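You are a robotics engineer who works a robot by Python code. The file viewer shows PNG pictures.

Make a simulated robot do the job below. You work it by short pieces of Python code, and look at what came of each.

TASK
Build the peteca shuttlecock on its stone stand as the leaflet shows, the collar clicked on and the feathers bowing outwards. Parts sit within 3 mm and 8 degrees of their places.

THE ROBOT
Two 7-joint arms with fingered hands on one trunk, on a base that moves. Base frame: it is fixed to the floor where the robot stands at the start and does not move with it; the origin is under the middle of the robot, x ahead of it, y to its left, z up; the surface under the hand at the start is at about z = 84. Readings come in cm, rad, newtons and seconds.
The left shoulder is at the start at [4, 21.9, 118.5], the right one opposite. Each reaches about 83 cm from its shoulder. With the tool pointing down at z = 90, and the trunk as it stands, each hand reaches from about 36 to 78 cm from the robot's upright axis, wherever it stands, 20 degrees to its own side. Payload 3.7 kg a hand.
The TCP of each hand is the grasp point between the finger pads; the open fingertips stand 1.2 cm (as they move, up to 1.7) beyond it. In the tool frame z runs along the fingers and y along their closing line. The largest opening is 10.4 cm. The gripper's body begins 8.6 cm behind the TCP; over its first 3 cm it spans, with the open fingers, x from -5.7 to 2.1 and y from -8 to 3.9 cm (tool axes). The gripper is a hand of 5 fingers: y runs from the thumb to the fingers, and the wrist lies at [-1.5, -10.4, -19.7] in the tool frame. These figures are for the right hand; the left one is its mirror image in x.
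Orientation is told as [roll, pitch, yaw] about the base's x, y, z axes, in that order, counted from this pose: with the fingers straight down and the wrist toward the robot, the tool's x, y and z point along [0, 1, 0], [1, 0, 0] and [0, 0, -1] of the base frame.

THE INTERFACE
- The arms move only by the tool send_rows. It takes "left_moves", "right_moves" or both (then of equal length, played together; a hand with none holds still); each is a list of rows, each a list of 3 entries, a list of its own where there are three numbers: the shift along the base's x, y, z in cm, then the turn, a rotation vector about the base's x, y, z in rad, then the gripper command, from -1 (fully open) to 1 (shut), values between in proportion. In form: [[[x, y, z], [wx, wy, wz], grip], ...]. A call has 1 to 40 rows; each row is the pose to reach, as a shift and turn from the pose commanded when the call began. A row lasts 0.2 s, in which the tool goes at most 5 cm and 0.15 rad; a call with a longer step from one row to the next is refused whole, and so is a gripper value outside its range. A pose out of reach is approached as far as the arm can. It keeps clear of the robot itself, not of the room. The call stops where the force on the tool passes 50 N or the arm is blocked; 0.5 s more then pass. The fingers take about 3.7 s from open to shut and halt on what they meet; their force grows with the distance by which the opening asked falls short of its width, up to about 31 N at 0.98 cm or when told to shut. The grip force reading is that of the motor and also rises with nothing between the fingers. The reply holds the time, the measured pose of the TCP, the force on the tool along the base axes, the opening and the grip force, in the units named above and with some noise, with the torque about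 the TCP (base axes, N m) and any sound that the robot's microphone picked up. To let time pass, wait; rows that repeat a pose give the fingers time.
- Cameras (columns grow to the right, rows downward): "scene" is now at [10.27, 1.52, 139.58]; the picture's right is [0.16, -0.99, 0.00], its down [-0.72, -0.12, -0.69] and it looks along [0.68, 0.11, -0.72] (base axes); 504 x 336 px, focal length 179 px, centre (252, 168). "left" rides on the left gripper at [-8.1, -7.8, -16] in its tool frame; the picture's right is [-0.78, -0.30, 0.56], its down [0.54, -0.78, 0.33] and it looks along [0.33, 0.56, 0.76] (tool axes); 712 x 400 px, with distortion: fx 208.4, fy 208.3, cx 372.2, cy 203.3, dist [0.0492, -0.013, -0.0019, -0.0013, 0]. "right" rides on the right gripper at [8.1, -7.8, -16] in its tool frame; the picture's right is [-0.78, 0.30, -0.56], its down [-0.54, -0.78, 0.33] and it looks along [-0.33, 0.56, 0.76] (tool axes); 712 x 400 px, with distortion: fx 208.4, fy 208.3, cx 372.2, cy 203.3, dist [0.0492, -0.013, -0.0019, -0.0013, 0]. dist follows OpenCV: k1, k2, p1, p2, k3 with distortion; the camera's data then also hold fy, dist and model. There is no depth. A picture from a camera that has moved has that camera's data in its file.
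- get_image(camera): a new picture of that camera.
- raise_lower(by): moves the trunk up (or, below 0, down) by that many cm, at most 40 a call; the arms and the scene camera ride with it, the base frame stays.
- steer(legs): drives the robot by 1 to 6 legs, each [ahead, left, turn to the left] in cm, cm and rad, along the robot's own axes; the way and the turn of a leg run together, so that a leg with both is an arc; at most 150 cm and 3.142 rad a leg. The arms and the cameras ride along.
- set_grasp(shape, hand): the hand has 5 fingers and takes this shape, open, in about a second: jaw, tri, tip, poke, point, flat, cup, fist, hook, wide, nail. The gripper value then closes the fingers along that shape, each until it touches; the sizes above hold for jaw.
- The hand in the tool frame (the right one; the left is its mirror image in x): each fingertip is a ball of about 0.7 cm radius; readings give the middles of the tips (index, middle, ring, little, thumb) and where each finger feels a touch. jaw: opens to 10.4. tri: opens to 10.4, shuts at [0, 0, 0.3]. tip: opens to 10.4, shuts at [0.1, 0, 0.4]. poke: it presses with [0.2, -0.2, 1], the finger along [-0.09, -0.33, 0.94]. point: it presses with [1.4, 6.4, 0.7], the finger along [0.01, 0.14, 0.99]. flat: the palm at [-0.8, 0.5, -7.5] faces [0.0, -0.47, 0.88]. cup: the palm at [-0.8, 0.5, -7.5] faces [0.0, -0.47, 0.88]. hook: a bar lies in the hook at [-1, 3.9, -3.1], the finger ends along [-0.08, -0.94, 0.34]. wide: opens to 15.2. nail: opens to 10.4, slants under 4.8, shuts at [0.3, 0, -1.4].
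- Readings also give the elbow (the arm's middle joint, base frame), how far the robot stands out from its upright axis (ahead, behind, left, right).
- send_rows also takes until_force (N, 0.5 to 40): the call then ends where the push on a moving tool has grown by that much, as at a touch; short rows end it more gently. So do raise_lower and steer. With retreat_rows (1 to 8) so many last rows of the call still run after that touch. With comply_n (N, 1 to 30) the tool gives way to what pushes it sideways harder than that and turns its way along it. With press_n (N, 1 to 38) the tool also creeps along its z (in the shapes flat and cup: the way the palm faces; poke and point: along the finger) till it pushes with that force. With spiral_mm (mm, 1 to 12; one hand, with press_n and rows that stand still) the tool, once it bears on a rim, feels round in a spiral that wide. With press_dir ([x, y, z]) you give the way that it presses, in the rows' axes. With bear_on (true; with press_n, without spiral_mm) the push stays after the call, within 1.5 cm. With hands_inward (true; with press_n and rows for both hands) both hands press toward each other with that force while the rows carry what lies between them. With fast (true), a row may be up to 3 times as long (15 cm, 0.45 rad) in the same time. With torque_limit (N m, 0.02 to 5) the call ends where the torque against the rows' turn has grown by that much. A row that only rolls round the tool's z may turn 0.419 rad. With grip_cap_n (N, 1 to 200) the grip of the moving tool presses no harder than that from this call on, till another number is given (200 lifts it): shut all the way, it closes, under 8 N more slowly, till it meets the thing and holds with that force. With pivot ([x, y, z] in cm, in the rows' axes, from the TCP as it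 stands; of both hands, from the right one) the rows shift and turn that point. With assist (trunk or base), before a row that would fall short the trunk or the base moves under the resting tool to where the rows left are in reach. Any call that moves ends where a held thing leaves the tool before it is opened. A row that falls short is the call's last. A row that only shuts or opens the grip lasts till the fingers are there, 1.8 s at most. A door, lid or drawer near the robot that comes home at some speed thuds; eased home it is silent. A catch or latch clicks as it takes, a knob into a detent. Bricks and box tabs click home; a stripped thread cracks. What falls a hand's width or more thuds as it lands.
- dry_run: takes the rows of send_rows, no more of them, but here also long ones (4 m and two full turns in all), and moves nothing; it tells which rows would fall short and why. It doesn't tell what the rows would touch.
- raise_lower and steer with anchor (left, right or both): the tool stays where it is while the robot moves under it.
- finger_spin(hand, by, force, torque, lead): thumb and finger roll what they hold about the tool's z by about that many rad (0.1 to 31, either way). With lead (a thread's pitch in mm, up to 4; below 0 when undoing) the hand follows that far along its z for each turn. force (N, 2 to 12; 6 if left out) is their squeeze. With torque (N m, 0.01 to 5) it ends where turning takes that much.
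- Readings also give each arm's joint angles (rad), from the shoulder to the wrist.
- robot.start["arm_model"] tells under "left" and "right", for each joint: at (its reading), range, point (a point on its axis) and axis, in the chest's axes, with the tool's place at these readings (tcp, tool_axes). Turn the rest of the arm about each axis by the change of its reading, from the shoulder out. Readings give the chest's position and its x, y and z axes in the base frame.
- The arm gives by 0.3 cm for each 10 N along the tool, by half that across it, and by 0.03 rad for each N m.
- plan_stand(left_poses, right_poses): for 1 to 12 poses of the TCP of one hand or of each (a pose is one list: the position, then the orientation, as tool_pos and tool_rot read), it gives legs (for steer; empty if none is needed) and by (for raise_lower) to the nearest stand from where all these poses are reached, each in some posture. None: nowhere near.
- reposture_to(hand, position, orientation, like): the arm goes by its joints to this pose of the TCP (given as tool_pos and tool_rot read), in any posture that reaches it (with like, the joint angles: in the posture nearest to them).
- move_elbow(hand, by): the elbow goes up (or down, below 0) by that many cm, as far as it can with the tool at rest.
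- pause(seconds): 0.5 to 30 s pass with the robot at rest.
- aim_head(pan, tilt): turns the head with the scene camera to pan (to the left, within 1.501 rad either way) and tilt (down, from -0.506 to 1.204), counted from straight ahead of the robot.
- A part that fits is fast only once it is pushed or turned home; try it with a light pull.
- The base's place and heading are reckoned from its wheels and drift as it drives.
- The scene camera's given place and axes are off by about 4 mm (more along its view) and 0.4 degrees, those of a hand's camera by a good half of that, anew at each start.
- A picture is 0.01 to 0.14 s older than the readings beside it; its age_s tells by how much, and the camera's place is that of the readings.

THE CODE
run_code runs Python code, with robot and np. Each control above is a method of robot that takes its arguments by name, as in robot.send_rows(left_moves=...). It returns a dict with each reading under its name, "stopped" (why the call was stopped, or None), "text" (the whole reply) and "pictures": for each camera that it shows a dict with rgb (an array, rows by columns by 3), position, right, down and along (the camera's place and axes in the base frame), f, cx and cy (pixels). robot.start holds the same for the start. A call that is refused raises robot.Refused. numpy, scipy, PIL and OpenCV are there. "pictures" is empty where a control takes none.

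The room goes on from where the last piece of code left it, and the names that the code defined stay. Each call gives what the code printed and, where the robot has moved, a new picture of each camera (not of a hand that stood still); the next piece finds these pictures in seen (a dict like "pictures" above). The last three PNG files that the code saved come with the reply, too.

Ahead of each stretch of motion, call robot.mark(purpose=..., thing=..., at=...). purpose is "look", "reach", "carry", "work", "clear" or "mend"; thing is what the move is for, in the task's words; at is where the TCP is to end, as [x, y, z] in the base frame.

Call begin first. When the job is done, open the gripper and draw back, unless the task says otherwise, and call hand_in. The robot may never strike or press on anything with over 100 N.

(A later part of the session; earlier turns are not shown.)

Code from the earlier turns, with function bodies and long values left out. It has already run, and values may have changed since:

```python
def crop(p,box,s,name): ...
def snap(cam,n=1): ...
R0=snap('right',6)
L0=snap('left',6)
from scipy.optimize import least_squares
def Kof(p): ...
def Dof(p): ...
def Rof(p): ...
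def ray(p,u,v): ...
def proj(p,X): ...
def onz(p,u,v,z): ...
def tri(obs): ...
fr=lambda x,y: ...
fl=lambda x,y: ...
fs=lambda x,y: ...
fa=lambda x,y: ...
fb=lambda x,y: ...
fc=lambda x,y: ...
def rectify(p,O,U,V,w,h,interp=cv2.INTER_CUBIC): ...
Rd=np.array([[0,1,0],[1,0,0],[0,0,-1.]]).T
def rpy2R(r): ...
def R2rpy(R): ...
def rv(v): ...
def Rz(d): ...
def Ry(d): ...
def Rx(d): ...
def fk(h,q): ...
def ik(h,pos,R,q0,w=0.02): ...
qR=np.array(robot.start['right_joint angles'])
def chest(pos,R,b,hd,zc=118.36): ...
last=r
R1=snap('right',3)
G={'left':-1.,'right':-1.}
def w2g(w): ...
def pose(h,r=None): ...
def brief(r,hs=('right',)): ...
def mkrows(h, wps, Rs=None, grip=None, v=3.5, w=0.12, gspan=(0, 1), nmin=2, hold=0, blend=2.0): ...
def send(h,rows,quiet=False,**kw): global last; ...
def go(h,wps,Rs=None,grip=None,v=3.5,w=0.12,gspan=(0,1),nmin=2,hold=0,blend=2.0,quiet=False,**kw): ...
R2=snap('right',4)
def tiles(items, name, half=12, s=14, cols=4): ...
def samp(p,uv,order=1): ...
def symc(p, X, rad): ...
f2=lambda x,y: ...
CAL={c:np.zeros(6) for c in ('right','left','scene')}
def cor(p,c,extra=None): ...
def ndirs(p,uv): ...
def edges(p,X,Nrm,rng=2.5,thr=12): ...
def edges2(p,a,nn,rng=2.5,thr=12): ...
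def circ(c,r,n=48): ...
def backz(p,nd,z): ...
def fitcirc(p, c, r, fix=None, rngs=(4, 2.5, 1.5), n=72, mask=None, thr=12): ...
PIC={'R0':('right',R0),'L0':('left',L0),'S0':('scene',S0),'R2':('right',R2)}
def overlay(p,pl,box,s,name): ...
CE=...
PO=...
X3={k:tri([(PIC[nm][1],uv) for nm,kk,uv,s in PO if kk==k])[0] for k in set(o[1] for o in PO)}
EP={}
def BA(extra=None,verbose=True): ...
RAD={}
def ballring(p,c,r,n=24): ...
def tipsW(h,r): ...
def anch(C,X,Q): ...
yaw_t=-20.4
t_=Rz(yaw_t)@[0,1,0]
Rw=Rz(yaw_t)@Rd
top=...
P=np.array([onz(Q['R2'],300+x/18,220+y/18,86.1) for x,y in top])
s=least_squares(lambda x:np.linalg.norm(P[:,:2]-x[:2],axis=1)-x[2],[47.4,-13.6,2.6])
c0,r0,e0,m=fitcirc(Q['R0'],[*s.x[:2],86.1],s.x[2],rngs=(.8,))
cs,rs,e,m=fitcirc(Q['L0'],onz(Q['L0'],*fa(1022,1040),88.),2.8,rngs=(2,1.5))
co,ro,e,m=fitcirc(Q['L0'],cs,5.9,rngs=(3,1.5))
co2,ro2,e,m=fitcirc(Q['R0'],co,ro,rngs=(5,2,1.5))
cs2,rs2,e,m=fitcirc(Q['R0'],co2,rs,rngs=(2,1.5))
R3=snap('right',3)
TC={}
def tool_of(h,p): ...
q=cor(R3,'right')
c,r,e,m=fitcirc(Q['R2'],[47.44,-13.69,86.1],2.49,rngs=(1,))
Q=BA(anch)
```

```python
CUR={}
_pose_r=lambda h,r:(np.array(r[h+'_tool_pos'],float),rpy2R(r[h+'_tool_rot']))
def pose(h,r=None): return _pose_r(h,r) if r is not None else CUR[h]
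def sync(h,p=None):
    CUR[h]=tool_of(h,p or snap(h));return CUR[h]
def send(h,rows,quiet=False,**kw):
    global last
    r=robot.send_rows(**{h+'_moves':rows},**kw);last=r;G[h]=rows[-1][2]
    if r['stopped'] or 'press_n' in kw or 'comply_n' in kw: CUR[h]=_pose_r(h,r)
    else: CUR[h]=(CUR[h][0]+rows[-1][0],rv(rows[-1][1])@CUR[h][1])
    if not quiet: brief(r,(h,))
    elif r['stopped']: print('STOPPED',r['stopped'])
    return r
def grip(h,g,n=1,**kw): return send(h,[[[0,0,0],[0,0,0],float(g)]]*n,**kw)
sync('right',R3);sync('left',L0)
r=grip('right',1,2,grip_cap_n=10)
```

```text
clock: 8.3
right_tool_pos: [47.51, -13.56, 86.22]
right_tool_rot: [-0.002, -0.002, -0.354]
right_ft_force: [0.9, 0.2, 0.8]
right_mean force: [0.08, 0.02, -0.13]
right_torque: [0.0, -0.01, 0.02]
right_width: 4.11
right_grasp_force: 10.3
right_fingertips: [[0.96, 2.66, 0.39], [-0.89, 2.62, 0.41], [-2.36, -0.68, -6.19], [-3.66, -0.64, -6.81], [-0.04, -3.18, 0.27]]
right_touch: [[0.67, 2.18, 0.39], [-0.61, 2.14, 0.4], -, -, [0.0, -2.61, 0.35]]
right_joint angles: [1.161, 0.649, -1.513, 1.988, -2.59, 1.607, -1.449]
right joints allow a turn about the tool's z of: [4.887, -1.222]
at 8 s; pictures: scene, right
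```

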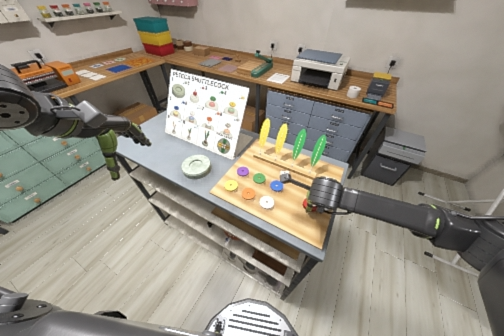

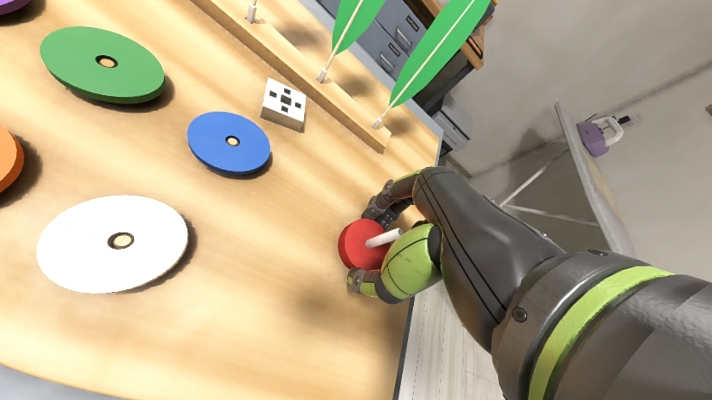

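```python
R4=snap('right',3);sync('right',R4);print(CUR['right'][0])
stand=np.array([58.5,32.1,87.])
def fpose(base,yaw,s=10.5,tilt=21):
    a=Rz(yaw)@[1,0,0];return base+s*(np.sin(np.radians(tilt))*a+[0,0,np.cos(np.radians(tilt))]),Rz(yaw)@Ry(tilt)@Rd
for bt,hd in ((30,0),(36,0),(42,0),(36,10)):
    b=bt*t_;print(bt,hd)
    for fb_ in ([69.6,6.8,87.1],[61.6,-14.3,87.1]):
        q1,e=ik('right',*chest(*fpose(np.array(fb_),yaw_t),b,hd),qR);print(' rack',q1,round(e,2))
    for sg in (1,-1):
        q=q1
        for d in range(0,91 if sg>0 else 271,15):
            a=Rz(yaw_t+sg*d)@[1,0,0]
            q,e=ik('right',*chest(*fpose(stand+[0,0,6.3]+1.1*a,yaw_t+sg*d),b,hd),q)
            if d%90==0 and d or d==75 and sg>0: print('  ',sg*d,q,round(e,2),fk('right',q)[2][3])
    for k in ('yellow','white'):
        q,e=ik('right',*chest(X3[k],Rw,b,hd),np.array(last['right_joint angles']));print('  ',k,q,round(e,2))
    q,e=ik('right',*chest(stand,Rw,b,hd),np.array(last['right_joint angles']));print('   stand',q,round(e,2))
```

```text
[ 47.478 -13.656  86.198]
30 0
 rack [ 1.369  0.434 -1.08   0.967 -2.159  1.593 -2.364] 0.0
 rack [ 1.151  0.898 -0.79   1.193 -2.121  1.622 -2.679] 0.0
   75 [ 1.669  0.006 -1.494  1.108 -1.571  1.405 -2.972] 0.39 [ 35.33  -20.296   3.368]
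   90 [ 1.709  0.059 -1.556  1.311 -1.571  1.315 -2.972] 3.53 [ 35.239 -21.985   4.511]
   -90 [ 1.936  0.116 -1.862  1.402 -1.17   1.686 -0.017] 0.0 [ 33.59  -23.898  10.888]
   -180 [ 2.176 -0.142 -2.268  1.259 -0.392  1.253  1.236] 0.0 [ 30.116 -16.109  16.779]
   -270 [ 2.184 -0.25  -2.484  1.076 -0.282  0.935  2.615] 0.0 [ 29.542 -13.098  16.319]
   yellow [ 1.108  0.648 -1.556  2.194 -2.643  1.767 -1.305] 0.0
   white [ 1.221  1.221 -1.781  2.445 -2.722  1.43  -1.36 ] 0.0
   stand [ 1.22   0.087 -1.552  1.584 -2.545  1.733 -1.342] 0.0
36 0
 rack [ 1.332  0.594 -1.06   1.095 -2.119  1.601 -2.403] 0.0
 rack [ 1.109  0.978 -0.717  1.141 -2.104  1.602 -2.813] 0.0
   75 [ 1.673  0.206 -1.499  1.359 -1.549  1.41  -2.931] 0.0 [ 35.048 -26.623   3.429]
   90 [ 1.688  0.227 -1.517  1.502 -1.571  1.368 -2.972] 2.77 [ 34.894 -27.289   3.863]
   -90 [ 1.733  0.339 -1.565  1.629 -1.389  1.902  0.085] 0.0 [ 33.94  -30.755   5.039]
   -180 [ 2.163  0.094 -2.152  1.519 -0.601  1.226  1.355] 0.0 [ 30.688 -23.426  16.883]
   -270 [ 2.277 -0.082 -2.47   1.361 -0.358  0.823  2.625] 0.0 [ 28.722 -18.3    19.354]
   yellow [ 1.118  0.864 -1.604  2.324 -2.666  1.675 -1.316] 0.0
   white [ 1.016  1.476 -1.605  2.463 -2.759  1.237 -1.492] 0.0
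   stand [ 1.225  0.27  -1.58   1.812 -2.534  1.754 -1.293] 0.0
42 0
 rack [ 1.276  0.724 -0.985  1.168 -2.112  1.611 -2.481] 0.0
 rack [ 1.149  1.068 -0.791  1.038 -2.014  1.534 -2.946] 0.0
   75 [ 1.669  0.398 -1.489  1.575 -1.543  1.42  -2.907] 0.0 [ 33.623 -32.546   3.176]
   90 [ 1.664  0.397 -1.477  1.683 -1.571  1.413 -2.972] 2.48 [ 33.639 -32.536   3.048]
   -90 [ 1.845  0.522 -1.693  1.814 -1.319  1.811  0.059] 0.0 [ 31.239 -36.208   7.547]
   -180 [ 2.2    0.28  -2.156  1.728 -0.682  1.203  1.383] 0.0 [ 29.408 -29.283  17.389]
   -270 [ 2.344  0.084 -2.479  1.58  -0.455  0.758  2.638] 0.0 [ 27.529 -23.582  21.093]
   yellow [ 1.195  1.096 -1.731  2.415 -2.697  1.52  -1.327] 0.0
   white [ 1.027  1.7   -1.663  2.429 -2.765  0.991 -1.579] 0.0
   stand [ 1.22   0.456 -1.598  2.005 -2.545  1.752 -1.275] 0.0
36 10
 rack [ 1.164  0.862 -0.86   1.325 -2.145  1.684 -2.342] 0.0
 rack [ 0.893  1.327 -0.672  1.307 -1.897  1.502 -2.727] 0.0
   75 [ 1.73   0.459 -1.58   1.561 -1.518  1.371 -2.808] 0.0 [ 32.721 -34.355   4.7  ]
   90 [ 1.641  0.447 -1.452  1.609 -1.571  1.441 -2.972] 1.11 [ 33.144 -34.011   2.371]
   -90 [ 1.805  0.572 -1.649  1.803 -1.315  1.85   0.191] 0.0 [ 30.79  -37.6     6.336]
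   -180 [ 2.198  0.319 -2.186  1.7   -0.68   1.184  1.486] 0.0 [ 29.217 -30.519  17.111]
   -270 [ 2.33   0.142 -2.503  1.562 -0.529  0.763  2.791] 0.0 [ 27.743 -25.449  20.631]
   yellow [ 1.156  1.069 -1.712  2.449 -2.683  1.677 -1.16 ] 0.0
   white [ 1.331  1.749 -2.012  2.483 -2.788  1.097 -1.468] 1.63
   stand [ 1.16   0.468 -1.511  1.959 -2.559  1.846 -1.226] 0.0
at 8 s; pictures: none, as the robot has not moved
```

```python
robot.mark(purpose='carry',thing='red base with post',at=[58.5,32.1,91.5])
tg=stand-32*t_;tg[2]=91.5
p,_=pose('right')
r=go('right',[p+[0,0,5.3],tg],[None,Rw],v=3,quiet=True)
R5=snap('right',3);sync('right',R5);print(r['right_touch'],r['right_width'])
if not r['stopped']:
    r=robot.steer(legs=[[float(32*t_[0]),float(32*t_[1]),0]]);last=r;print(r['text'])
```

```text
[[0.74, 2.15, 0.4], [-0.64, 2.19, 0.42], None, None, [-0.02, -2.59, 0.3]] 4.14
clock: 13.3
left_tool_pos: [48.31, 64.63, 109.57]
left_tool_rot: [-0.003, 0.004, 0.002]
left_ft_force: [0.4, 0.1, -0.3]
left_torque: [0.02, 0.01, 0.03]
left_width: 10.36
left_grasp_force: 0.1
left_shape: jaw
left_fingertips: [[-0.58, 5.82, 0.35], [1.04, 5.9, 0.4], [2.71, 6.04, 0.0], [4.26, 5.74, -1.87], [-0.03, -5.86, 0.22]]
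left_joint angles: [0.333, 1.45, 0.187, 2.292, 1.401, -1.552, 0.695]
left_elbow: [17.98, 82.89, 115.69]
right_tool_pos: [58.24, 31.62, 91.51]
right_tool_rot: [0.002, 0.001, -0.355]
right_ft_force: [-0.9, 0.6, 0.5]
right_torque: [0.01, -0.01, 0.0]
right_width: 4.05
right_grasp_force: 10.2
right_shape: tri
right_fingertips: [[0.96, 2.66, 0.39], [-0.89, 2.62, 0.41], [-2.52, -0.39, -6.47], [-3.69, -0.55, -7.01], [-0.04, -3.18, 0.27]]
right_touch: [[0.7, 2.17, 0.32], [-0.7, 2.14, 0.39], -, -, [0.07, -2.64, 0.36]]
right_joint angles: [1.4, 0.166, -1.62, 1.742, -2.358, 1.745, -1.243]
right_elbow: [46.28, 4.32, 113.0]
trunk travel left (down, up): [-42.3, 4.9]
robot x, y, heading: [10.89, 29.39, -0.003]
stands out: [53.0, 32.8, 60.9, 29.8]
chest position: [11.34, 29.79, 118.49]
chest axes: [[1.0, -0.0009, -0.002], [0.0009, 1.0, -0.0029], [0.002, 0.0029, 1.0]]
head pan, tilt: [0.162, 0.808]
at 13 s; pictures: scene, right, left
```

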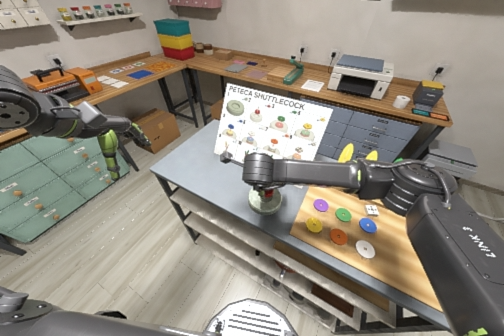

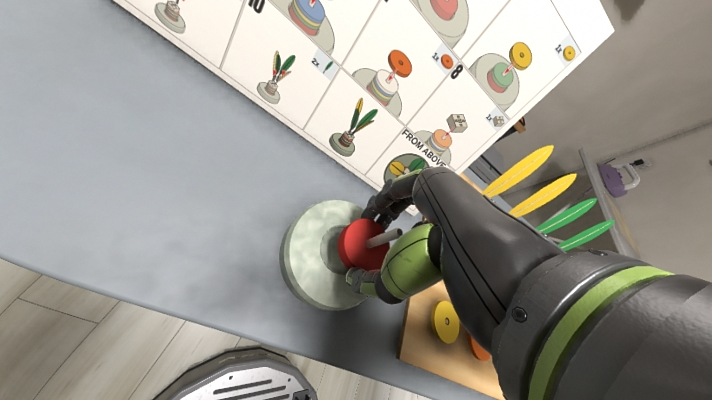

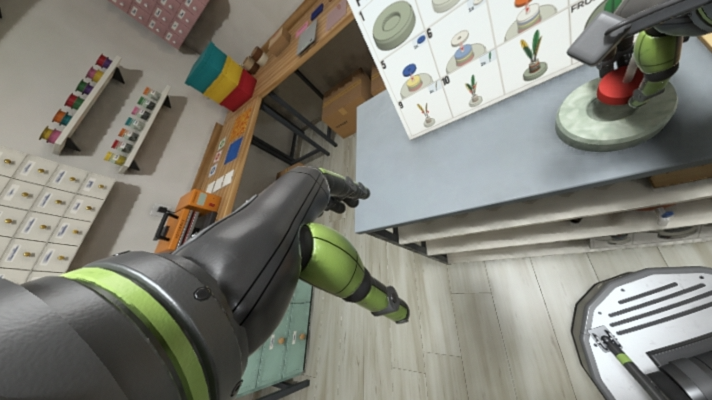

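```python
R6=snap('right',5);L6=snap('left',5);S6=snap('scene',5);sync('right',R6);sync('left',L6);print(CUR['right'][0],R2rpy(CUR['right'][1]))
PIC['R5']=('right',R5);q=cor(R5,'right')
for k in ['green','purple','yellow']:
    c,r,e,m=fitcirc(q,X3[k],2.49,rngs=(2,1.2));print(k,c,r,m,X3[k])
    if k!='yellow': CE.append(('R5',k,e))
for n in PIC: EP[n]=0
PIC.update(R6=('right',R6),L6=('left',L6),S6=('scene',S6))
ov={}
for nm in ['R0','L0','R6','L6']:
    q=cor(PIC[nm][1],PIC[nm][0])
    mask=(lambda e,N:e[:,0]<356) if nm=='R6' else (lambda e,N:(e[:,0]<597)|(e[:,1]>108)) if nm=='L6' else None
    c,r,e,m=fitcirc(q,stand,5.7,rngs=(3,2,1.2),mask=mask,thr=8);print(nm,c,r,m,len(e));ov[nm]=e
overlay(R6,[ov['R6']],(270,185,420,320),8,'a.png')
overlay(L6,[ov['L6']],(545,40,695,160),8,'b.png')
crop(R6,(220,0,560,200),4.4,'c.png')
```

```text
[58.291 31.75  91.406] [ 0.003  0.003 -0.354]
green [56.179  5.376 86.043] 2.489771610298087 0.009841412711560249 [56.165  5.434 86.043]
purple [58.773 12.4   86.04 ] 2.4948564736873937 0.009933983354661002 [58.763 12.462 86.04 ]
yellow [50.856 15.406 86.045] 2.510356799255312 0.010529220094579017 [50.87  15.475 86.045]
R0 [58.648 32.143 87.   ] 5.703634986550855 0.012510412578202512 41
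L0 [58.475 32.131 87.   ] 5.714227634671005 0.019507078547345014 71
R6 [58.442 32.03  87.   ] 5.673150330251859 0.006410651515740273 39
L6 [58.208 31.813 87.   ] 5.690956124227663 0.012900803387439375 39
at 13 s; pictures: a.png, b.png, c.png
```

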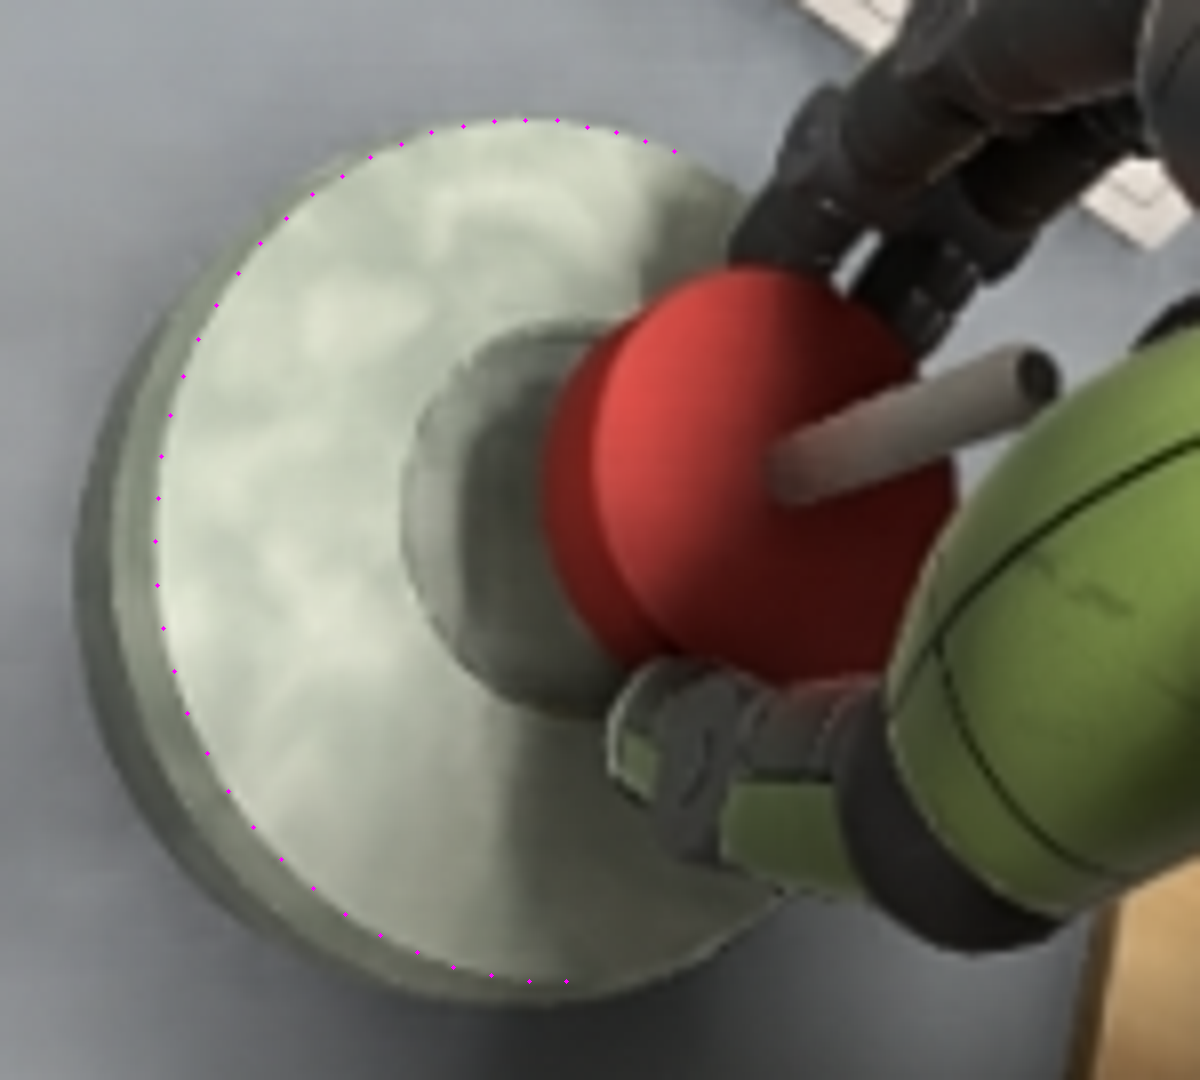

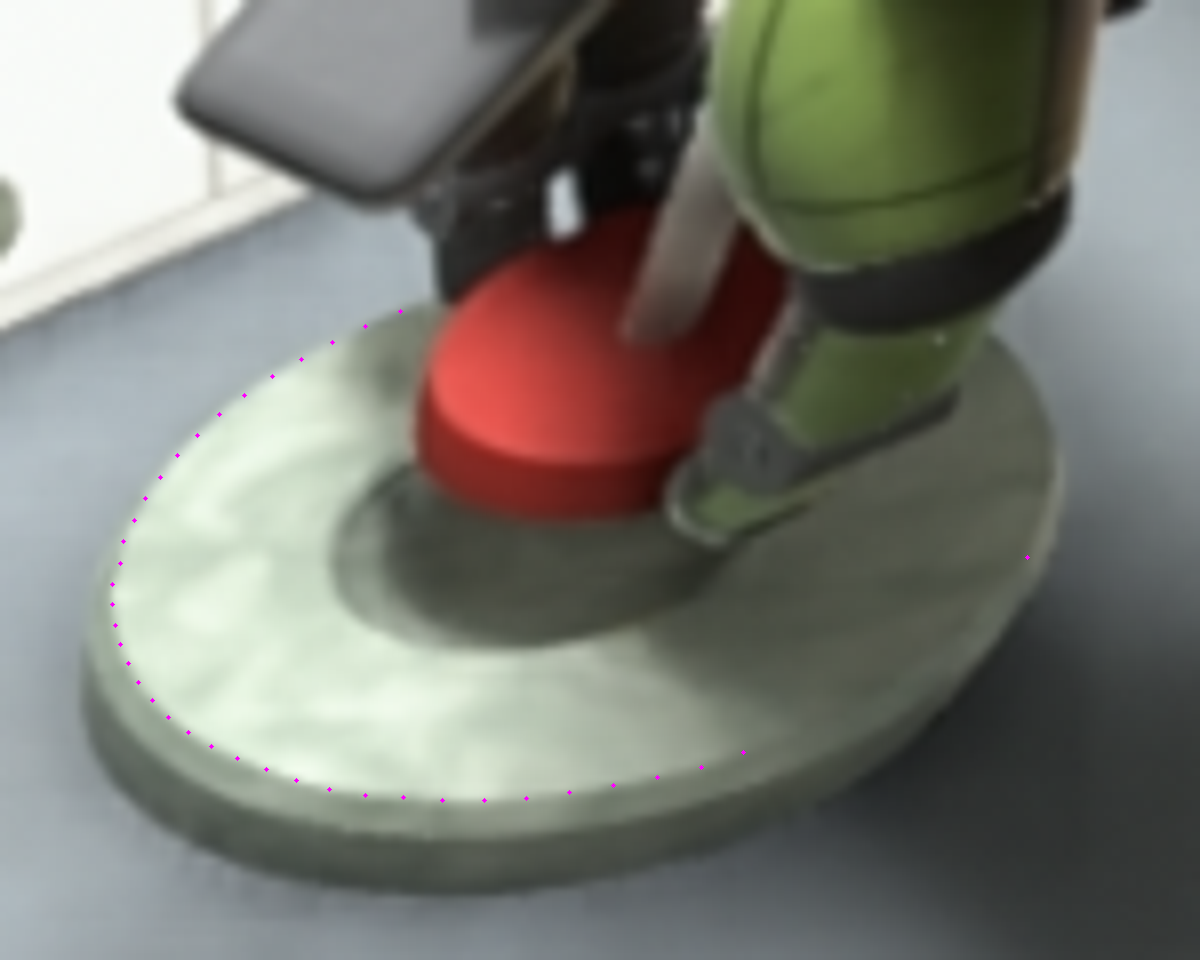

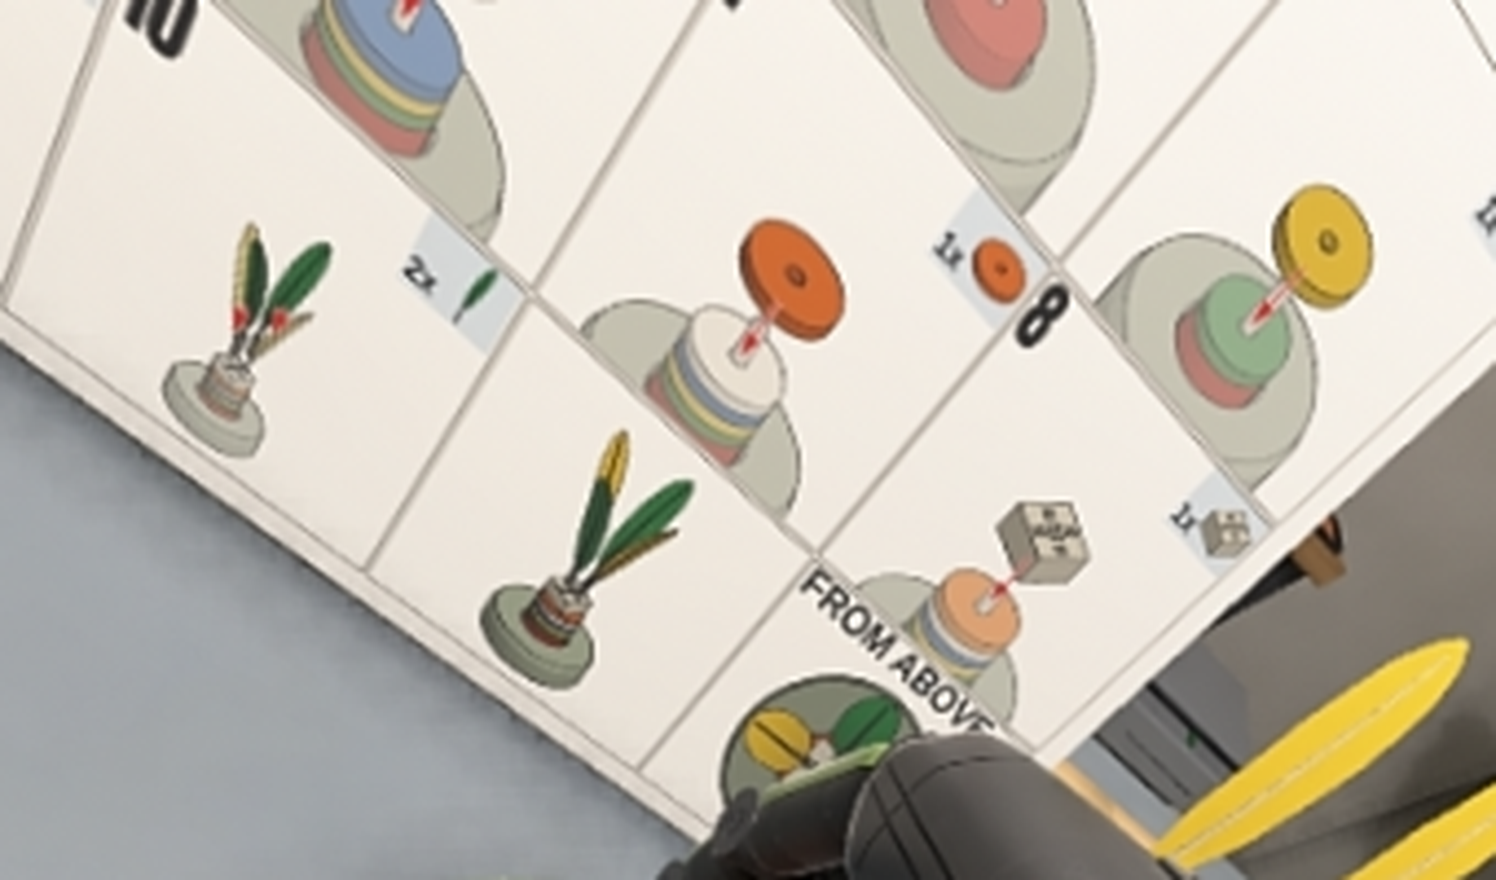

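```python
X3['stand']=stand.copy();RAD['stand']=5.695
for nm in ov: CE.append((nm,'stand',ov[nm]))
q=cor(R6,'right');pp,RR=pose('right')
c,r,e,m=fitcirc(q,pp+RR@[0,-.19,.05],2.49,fix='r',rngs=(1.5,1),thr=8);print('held',c,RR.T@(c-pp),m,len(e));CE.append(('R6','held6',e));X3['held6']=c;e1=e
c,r,e,m=fitcirc(cor(L6,'left'),c,2.49,fix='both',rngs=(2,1),mask=lambda e,N:e[:,0]<628,thr=8);print('heldL',c,m,len(e));CE.append(('L6','held6',e));e2=e
c,r,e,m=fitcirc(q,X3['yellow'],2.49,fix='both',rngs=(2,1),thr=8);print('yellow',c,m,len(e));e3=e
uv=symc(q,X3['yellow'],1.);print(onz(q,*uv,86.04));PO.append(('R6','yellow',uv,.4))
qs=cor(S6,'scene')
for k in ['purple','green','blue','yellow','orange','white','collar']:
    uv=symc(qs,X3[k],1.3);print(k,onz(qs,*uv,X3[k][2])-X3[k]);PO.append(('S6',k,uv,.7))
PO.append(('R6','BR',(270+1152/8,185+251/8),.8))
Q=BA(anch)
print('held in tool',RR.T@(X3['held6']-pp))
overlay(R6,[e1,e3,proj(Q['R6'],circ(X3['stand'],2.72)[0]),proj(Q['R6'],circ(X3['held6']+[0,0,4.5],.3,12)[0])],(270,185,480,360),6,'a.png')
overlay(L6,[e2,proj(Q['L6'],circ(X3['stand'],2.72)[0])],(545,40,695,160),8,'b.png')
```

```text
held [58.273 31.584 91.052] [-0.163  0.042  0.353] 0.015995850335693174 46
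heldL [58.17  31.294 91.052] 0.010979653994977578 29
yellow [50.784 15.437 86.045] 0.017834409107304383 63
[50.427 15.43  86.04 ]
purple [-0.32  -0.244 -0.   ]
green [ 0.261 -0.371  0.   ]
blue [-0.127 -0.265  0.   ]
yellow [-1.366 -0.225  0.   ]
orange [ 0.076 -0.368  0.   ]
white [-0.064 -0.421  0.   ]
collar [-0.065 -0.329  0.   ]
right [-0.043 -0.096 -0.193] [0.172 0.161 0.244] sd [0.048 0.043 0.08 ] [0.095 0.097 0.102]
left [0.274 0.222 0.023] [ 0.306 -0.039  0.131] sd [0.064 0.073 0.091] [0.154 0.135 0.078]
scene [0.126 0.059 0.182] [0.27  0.358 0.097] sd [0.341 0.323 0.271] [0.267 0.281 0.278]
BR [65.737 18.391 84.501] [0.14  0.121 0.182] n,t 55.2 40.15
TR [ 78.504  12.509 111.271] [1.238 0.482 0.784] n,t 69.22 39.09
blue [53.113 -1.689 86.038] [0.222 0.086 0.072] n,t 50.37 16.93
collar [58.963 -4.526 86.341] [0.242 0.078 0.09 ] n,t 56.84 16.31
green [55.795  5.314 86.038] [0.178 0.076 0.073] n,t 50.44 24.43
held6 [58.247 31.584 91.165] [0.054 0.073 0.1  ] n,t 43.58 49.91
mat_fl [82.481  9.49  84.669] [0.364 0.204 0.343] n,t 74.0 37.65
orange [47.884  8.321 86.04 ] [0.16  0.104 0.073] n,t 41.98 24.49
post [ 46.925 -13.723  90.648] [0.299 0.116 0.093] n,t 48.77 3.49
purple [58.454 12.313 86.036] [0.135 0.071 0.074] n,t 50.5 31.92
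rack_l [68.544  9.429 86.289] [0.227 0.124 0.176] n,t 60.96 32.73
red [ 46.923 -13.725  86.115] [0.299 0.115 0.091] n,t 48.76 3.49
stand [58.422 31.959 86.926] [0.051 0.062 0.084] n,t 43.62 50.32
white [45.199  1.354 86.048] [0.202 0.118 0.073] n,t 41.89 17.02
yellow [50.589 15.402 86.043] [0.116 0.09  0.073] n,t 42.05 32.07
cost 111.90389060283259 1718 drift [-0.405  0.534 -0.011]
held in tool [-0.171  0.017  0.24 ]
at 13 s; pictures: a.png, b.png
```

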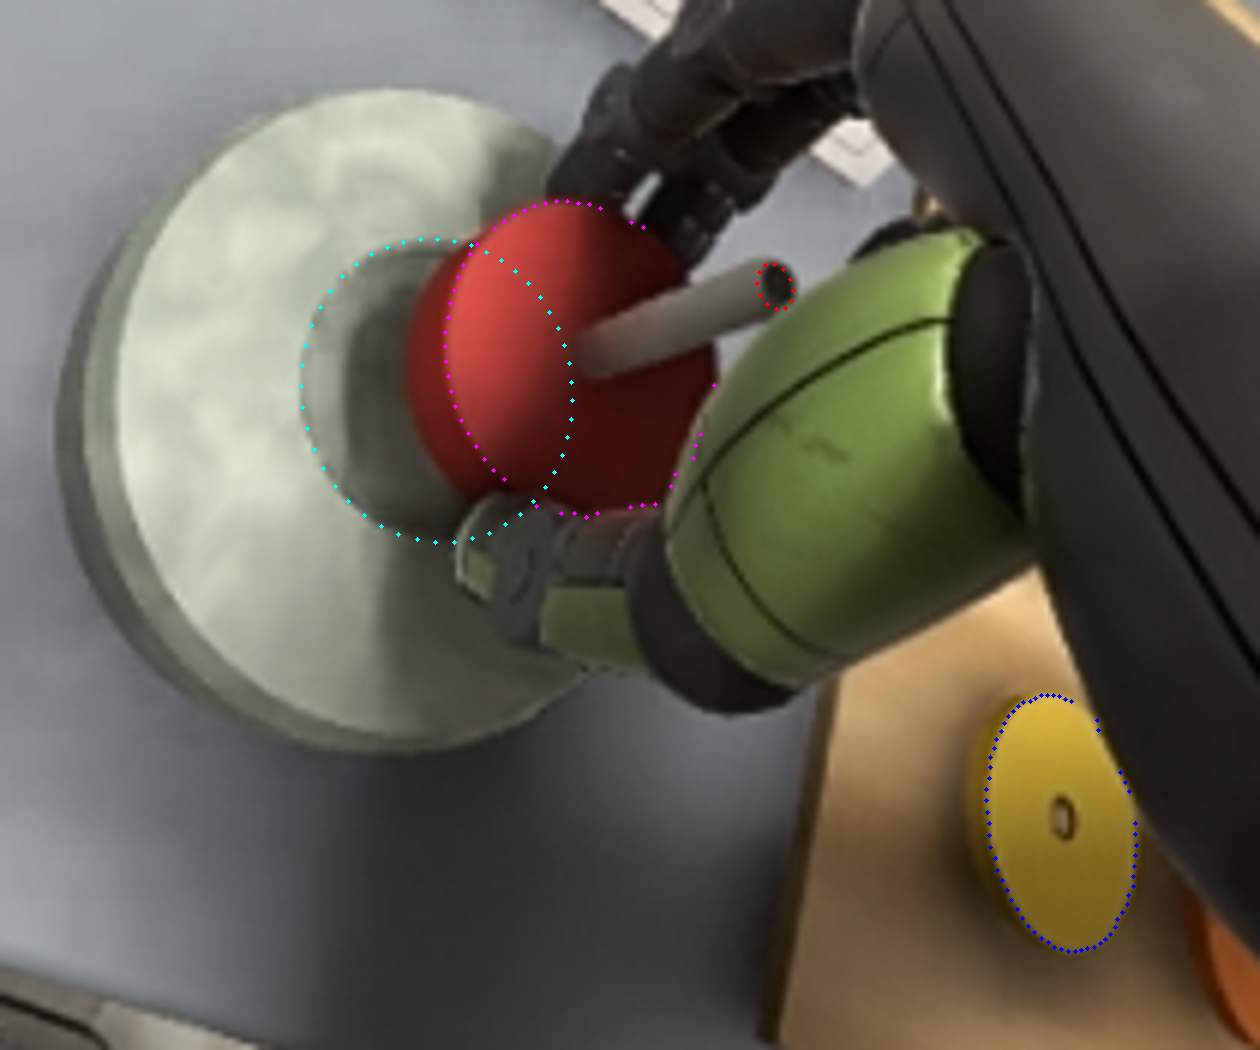

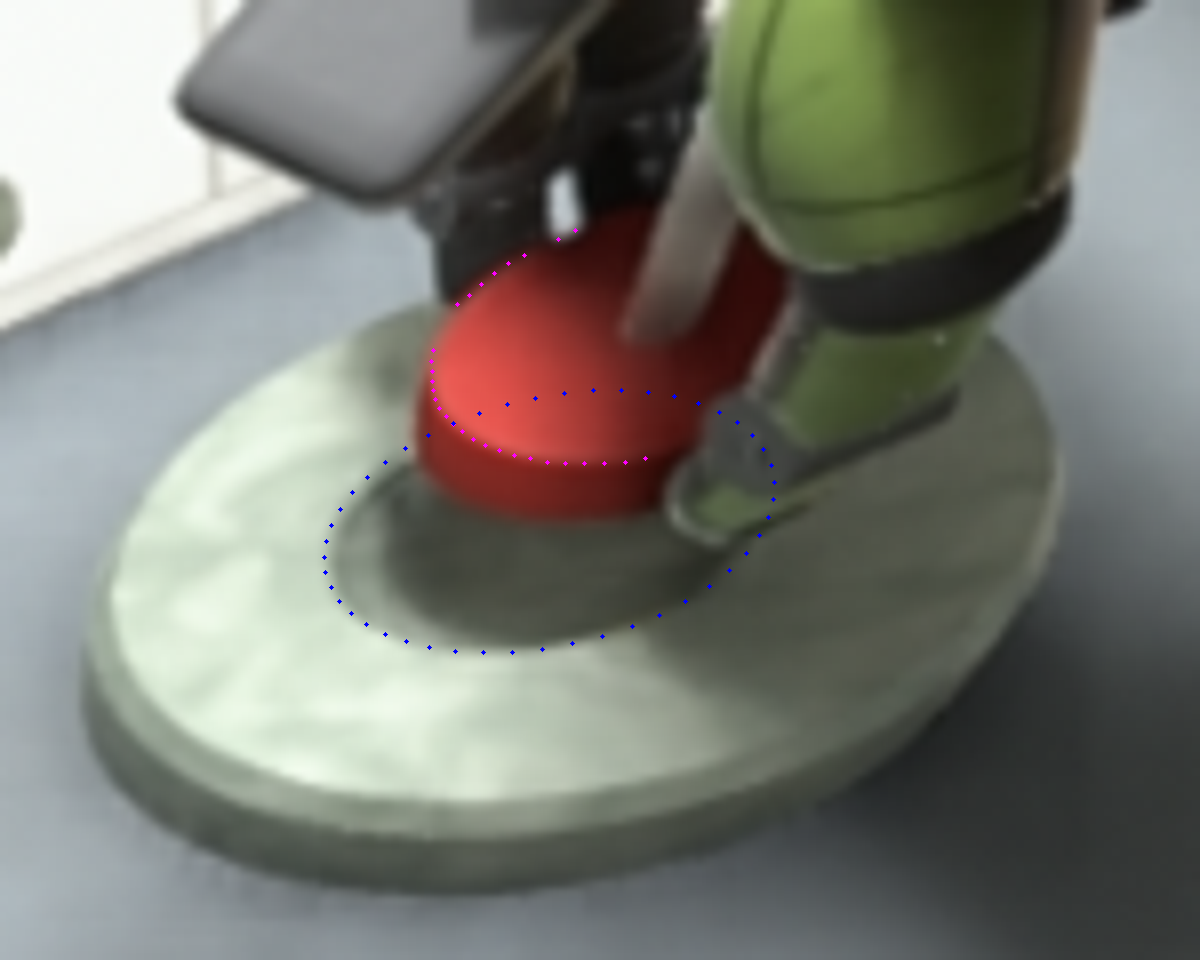

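```python
TC['right']=(np.array([8.07,-7.83,-16.03]),TC['right'][1]);TC['left']=(np.array([-8.07,-7.8,-16.04]),TC['left'][1])
sync('right',R6);sync('left',L6)
PO=[o for o in PO if (o[0],o[1]) not in [('S6','yellow'),('R6','yellow'),('S6','green')]]
CE=[o for o in CE if (o[0],o[1])!=('R6','held6')];CE.append(('R6','yellow',e3))
hm=lambda e,N:((e[:,0]<385)&(e[:,1]<240))|((e[:,0]<360)&(e[:,1]<265))
E={}
for nm,p in (('R3',R3),('R4',R4),('R5',R5),('R6',R6)):
    pp,RR=tool_of('right',p);q=cor(p,'right')
    c,r,e,m=fitcirc(q,pp+RR@[0,0,.07],2.49,rngs=(1.5,1),mask=hm,thr=8);print(nm,RR.T@(c-pp),r,m,len(e));E[nm]=e
CE.append(('R6','held6',E['R6']))
Q=BA(anch,verbose=False);print(X3['stand'],X3['held6'],RR.T@(X3['held6']-pp),X3['green'],CAL)
tw=np.array(last['right_fingertips'])@RR.T+pp
overlay(R6,[np.vstack([ballring(Q['R6'],c,.65) for c in tw[[0,1,4]]]),E['R6']],(330,195,420,300),10,'a.png')
overlay(L6,[np.vstack([ballring(Q['L6'],c,.65) for c in tw[[0,1,4]]])],(585,50,665,120),14,'b.png')
pp5,RR5=tool_of('right',R5);tw5=np.array(last['right_fingertips'])@RR5.T+pp5
overlay(R5,[np.vstack([ballring(cor(R5,'right'),c,.65) for c in tw5[[0,1,4]]]),E['R5']],(330,195,420,300),10,'c.png')
```

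```text
R3 [-0.085  0.203  0.069] 2.489591850140984 0.0075603834925019875 39
R4 [-0.108 -0.013  0.07 ] 2.499521570480579 0.008585339200195552 36
R5 [-0.094 -0.012  0.07 ] 2.4966569632536966 0.010524063166877706 36
R6 [-0.048 -0.036  0.07 ] 2.470426533413346 0.01058627578130178 34
[58.41  31.964 86.973] [58.096 31.744 91.486] [-0.055 -0.111 -0.065] [56.068  5.31  86.047] {'right': array([-0.061, -0.094, -0.214,  0.003,  0.003,  0.005]), 'left': array([ 0.281,  0.221,  0.009,  0.006, -0.001,  0.002]), 'scene': array([ 0.218,  0.064,  0.32 ,  0.005,  0.005, -0.003])}
at 13 s; pictures: a.png, b.png, c.png
```

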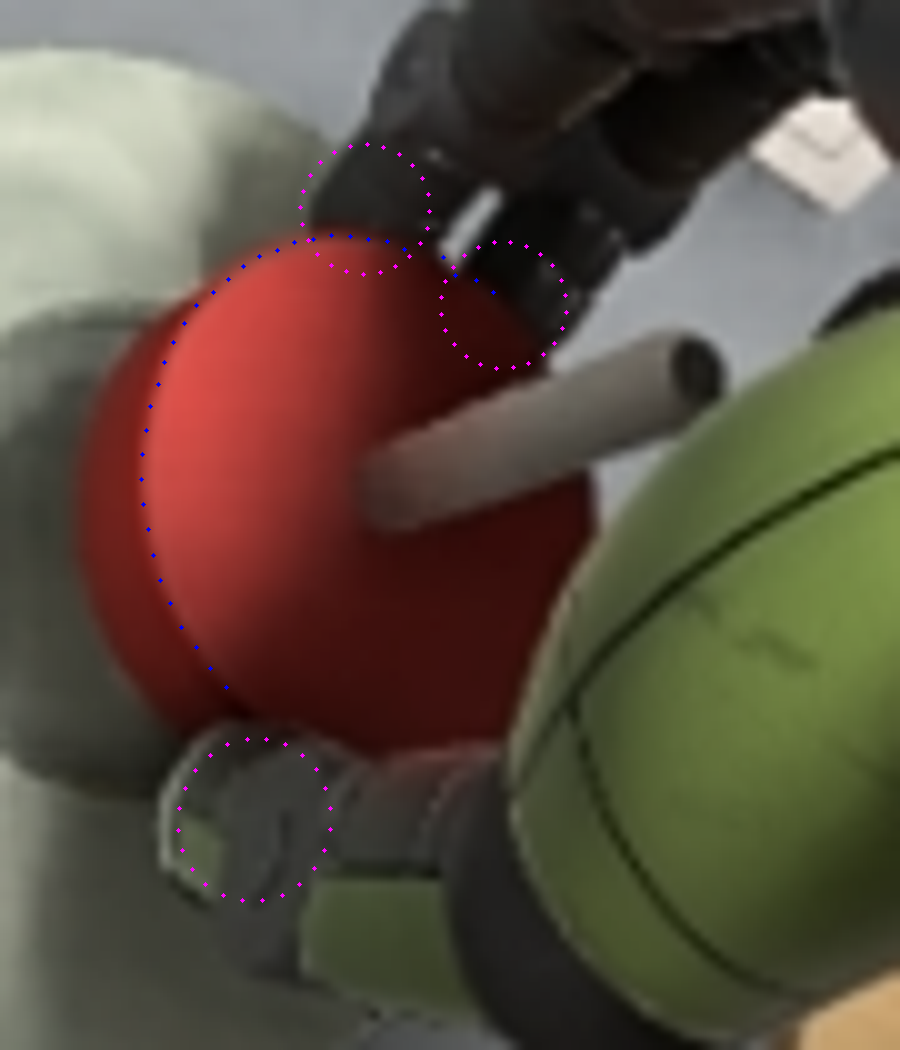

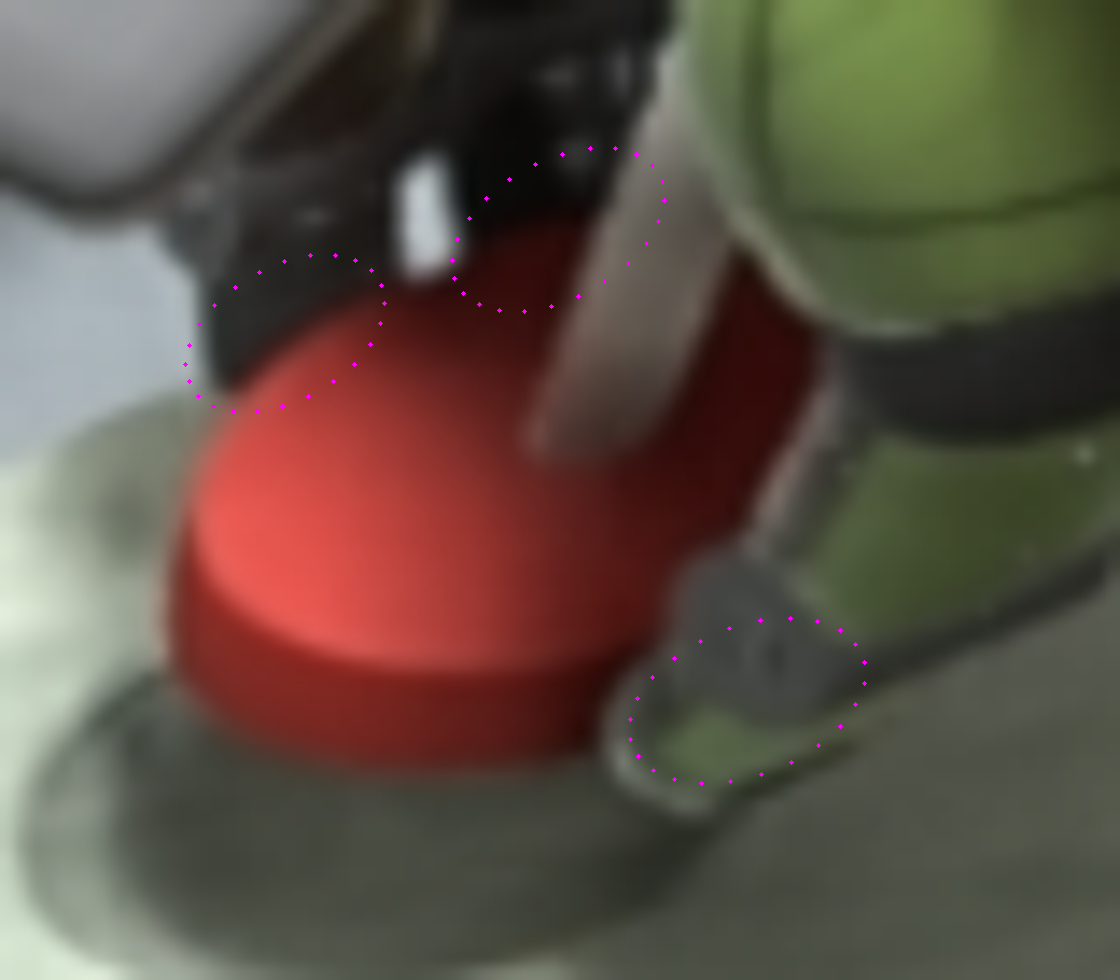

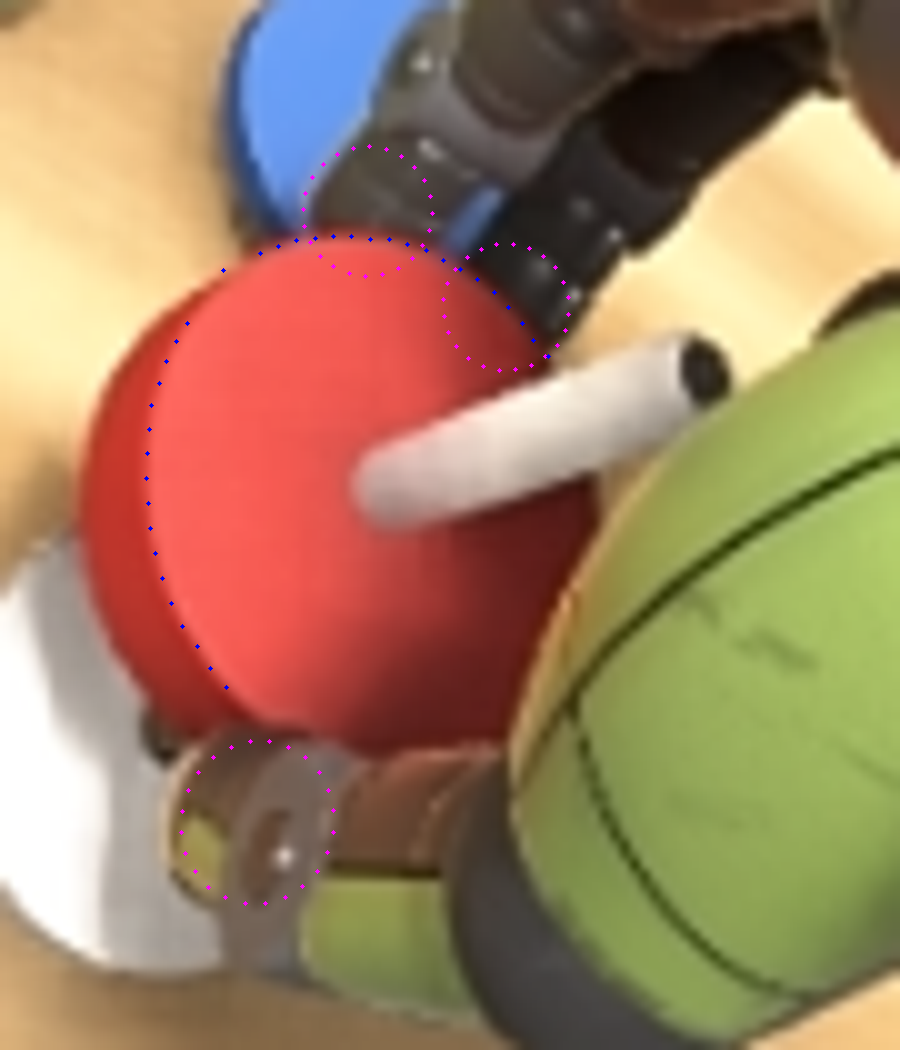

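```python
p,_=pose('right');tg=p+[.31,.19,0]
robot.mark(purpose='carry',thing='red base with post',at=[float(tg[0]),float(tg[1]),88.0])
r=go('right',[[tg[0],tg[1],88.9]],v=1.2,quiet=True)
r=go('right',[[tg[0],tg[1],87.5]],v=.16,until_force=2.5)
R7=snap('right',3);L7=snap('left',3);print(sync('right',R7)[0],tg)
crop(R7,(290,185,430,320),8,'a.png');crop(L7,(545,40,695,160),8,'b.png')
```

```text
clock: 16.9
right_tool_pos: [58.6, 31.78, 88.19]
right_tool_rot: [0.004, 0.0, -0.355]
right_ft_force: [1.0, 0.7, 0.6]
right_torque: [-0.01, -0.02, 0.0]
right_width: 4.04
right_grasp_force: 10.0
right_fingertips: [[0.96, 2.66, 0.39], [-0.89, 2.62, 0.41], [-2.52, -0.39, -6.47], [-3.69, -0.55, -7.01], [-0.04, -3.2, 0.29]]
right_touch: [[0.76, 2.19, 0.4], [-0.78, 2.2, 0.47], -, -, [0.01, -2.61, 0.3]]
right_joint angles: [1.353, 0.152, -1.67, 1.693, -2.409, 1.686, -1.227]
right joints allow a turn about the tool's z of: [4.538, -1.396]
stopped in row 8 (right hand): the force on the tool changed by as much as was asked; the commanded pose now lies on the row's line, as far along as the tool got
[58.592 31.777 88.118] [58.529 31.947 91.42 ]
at 17 s; pictures: scene, right, a.png, b.png
```

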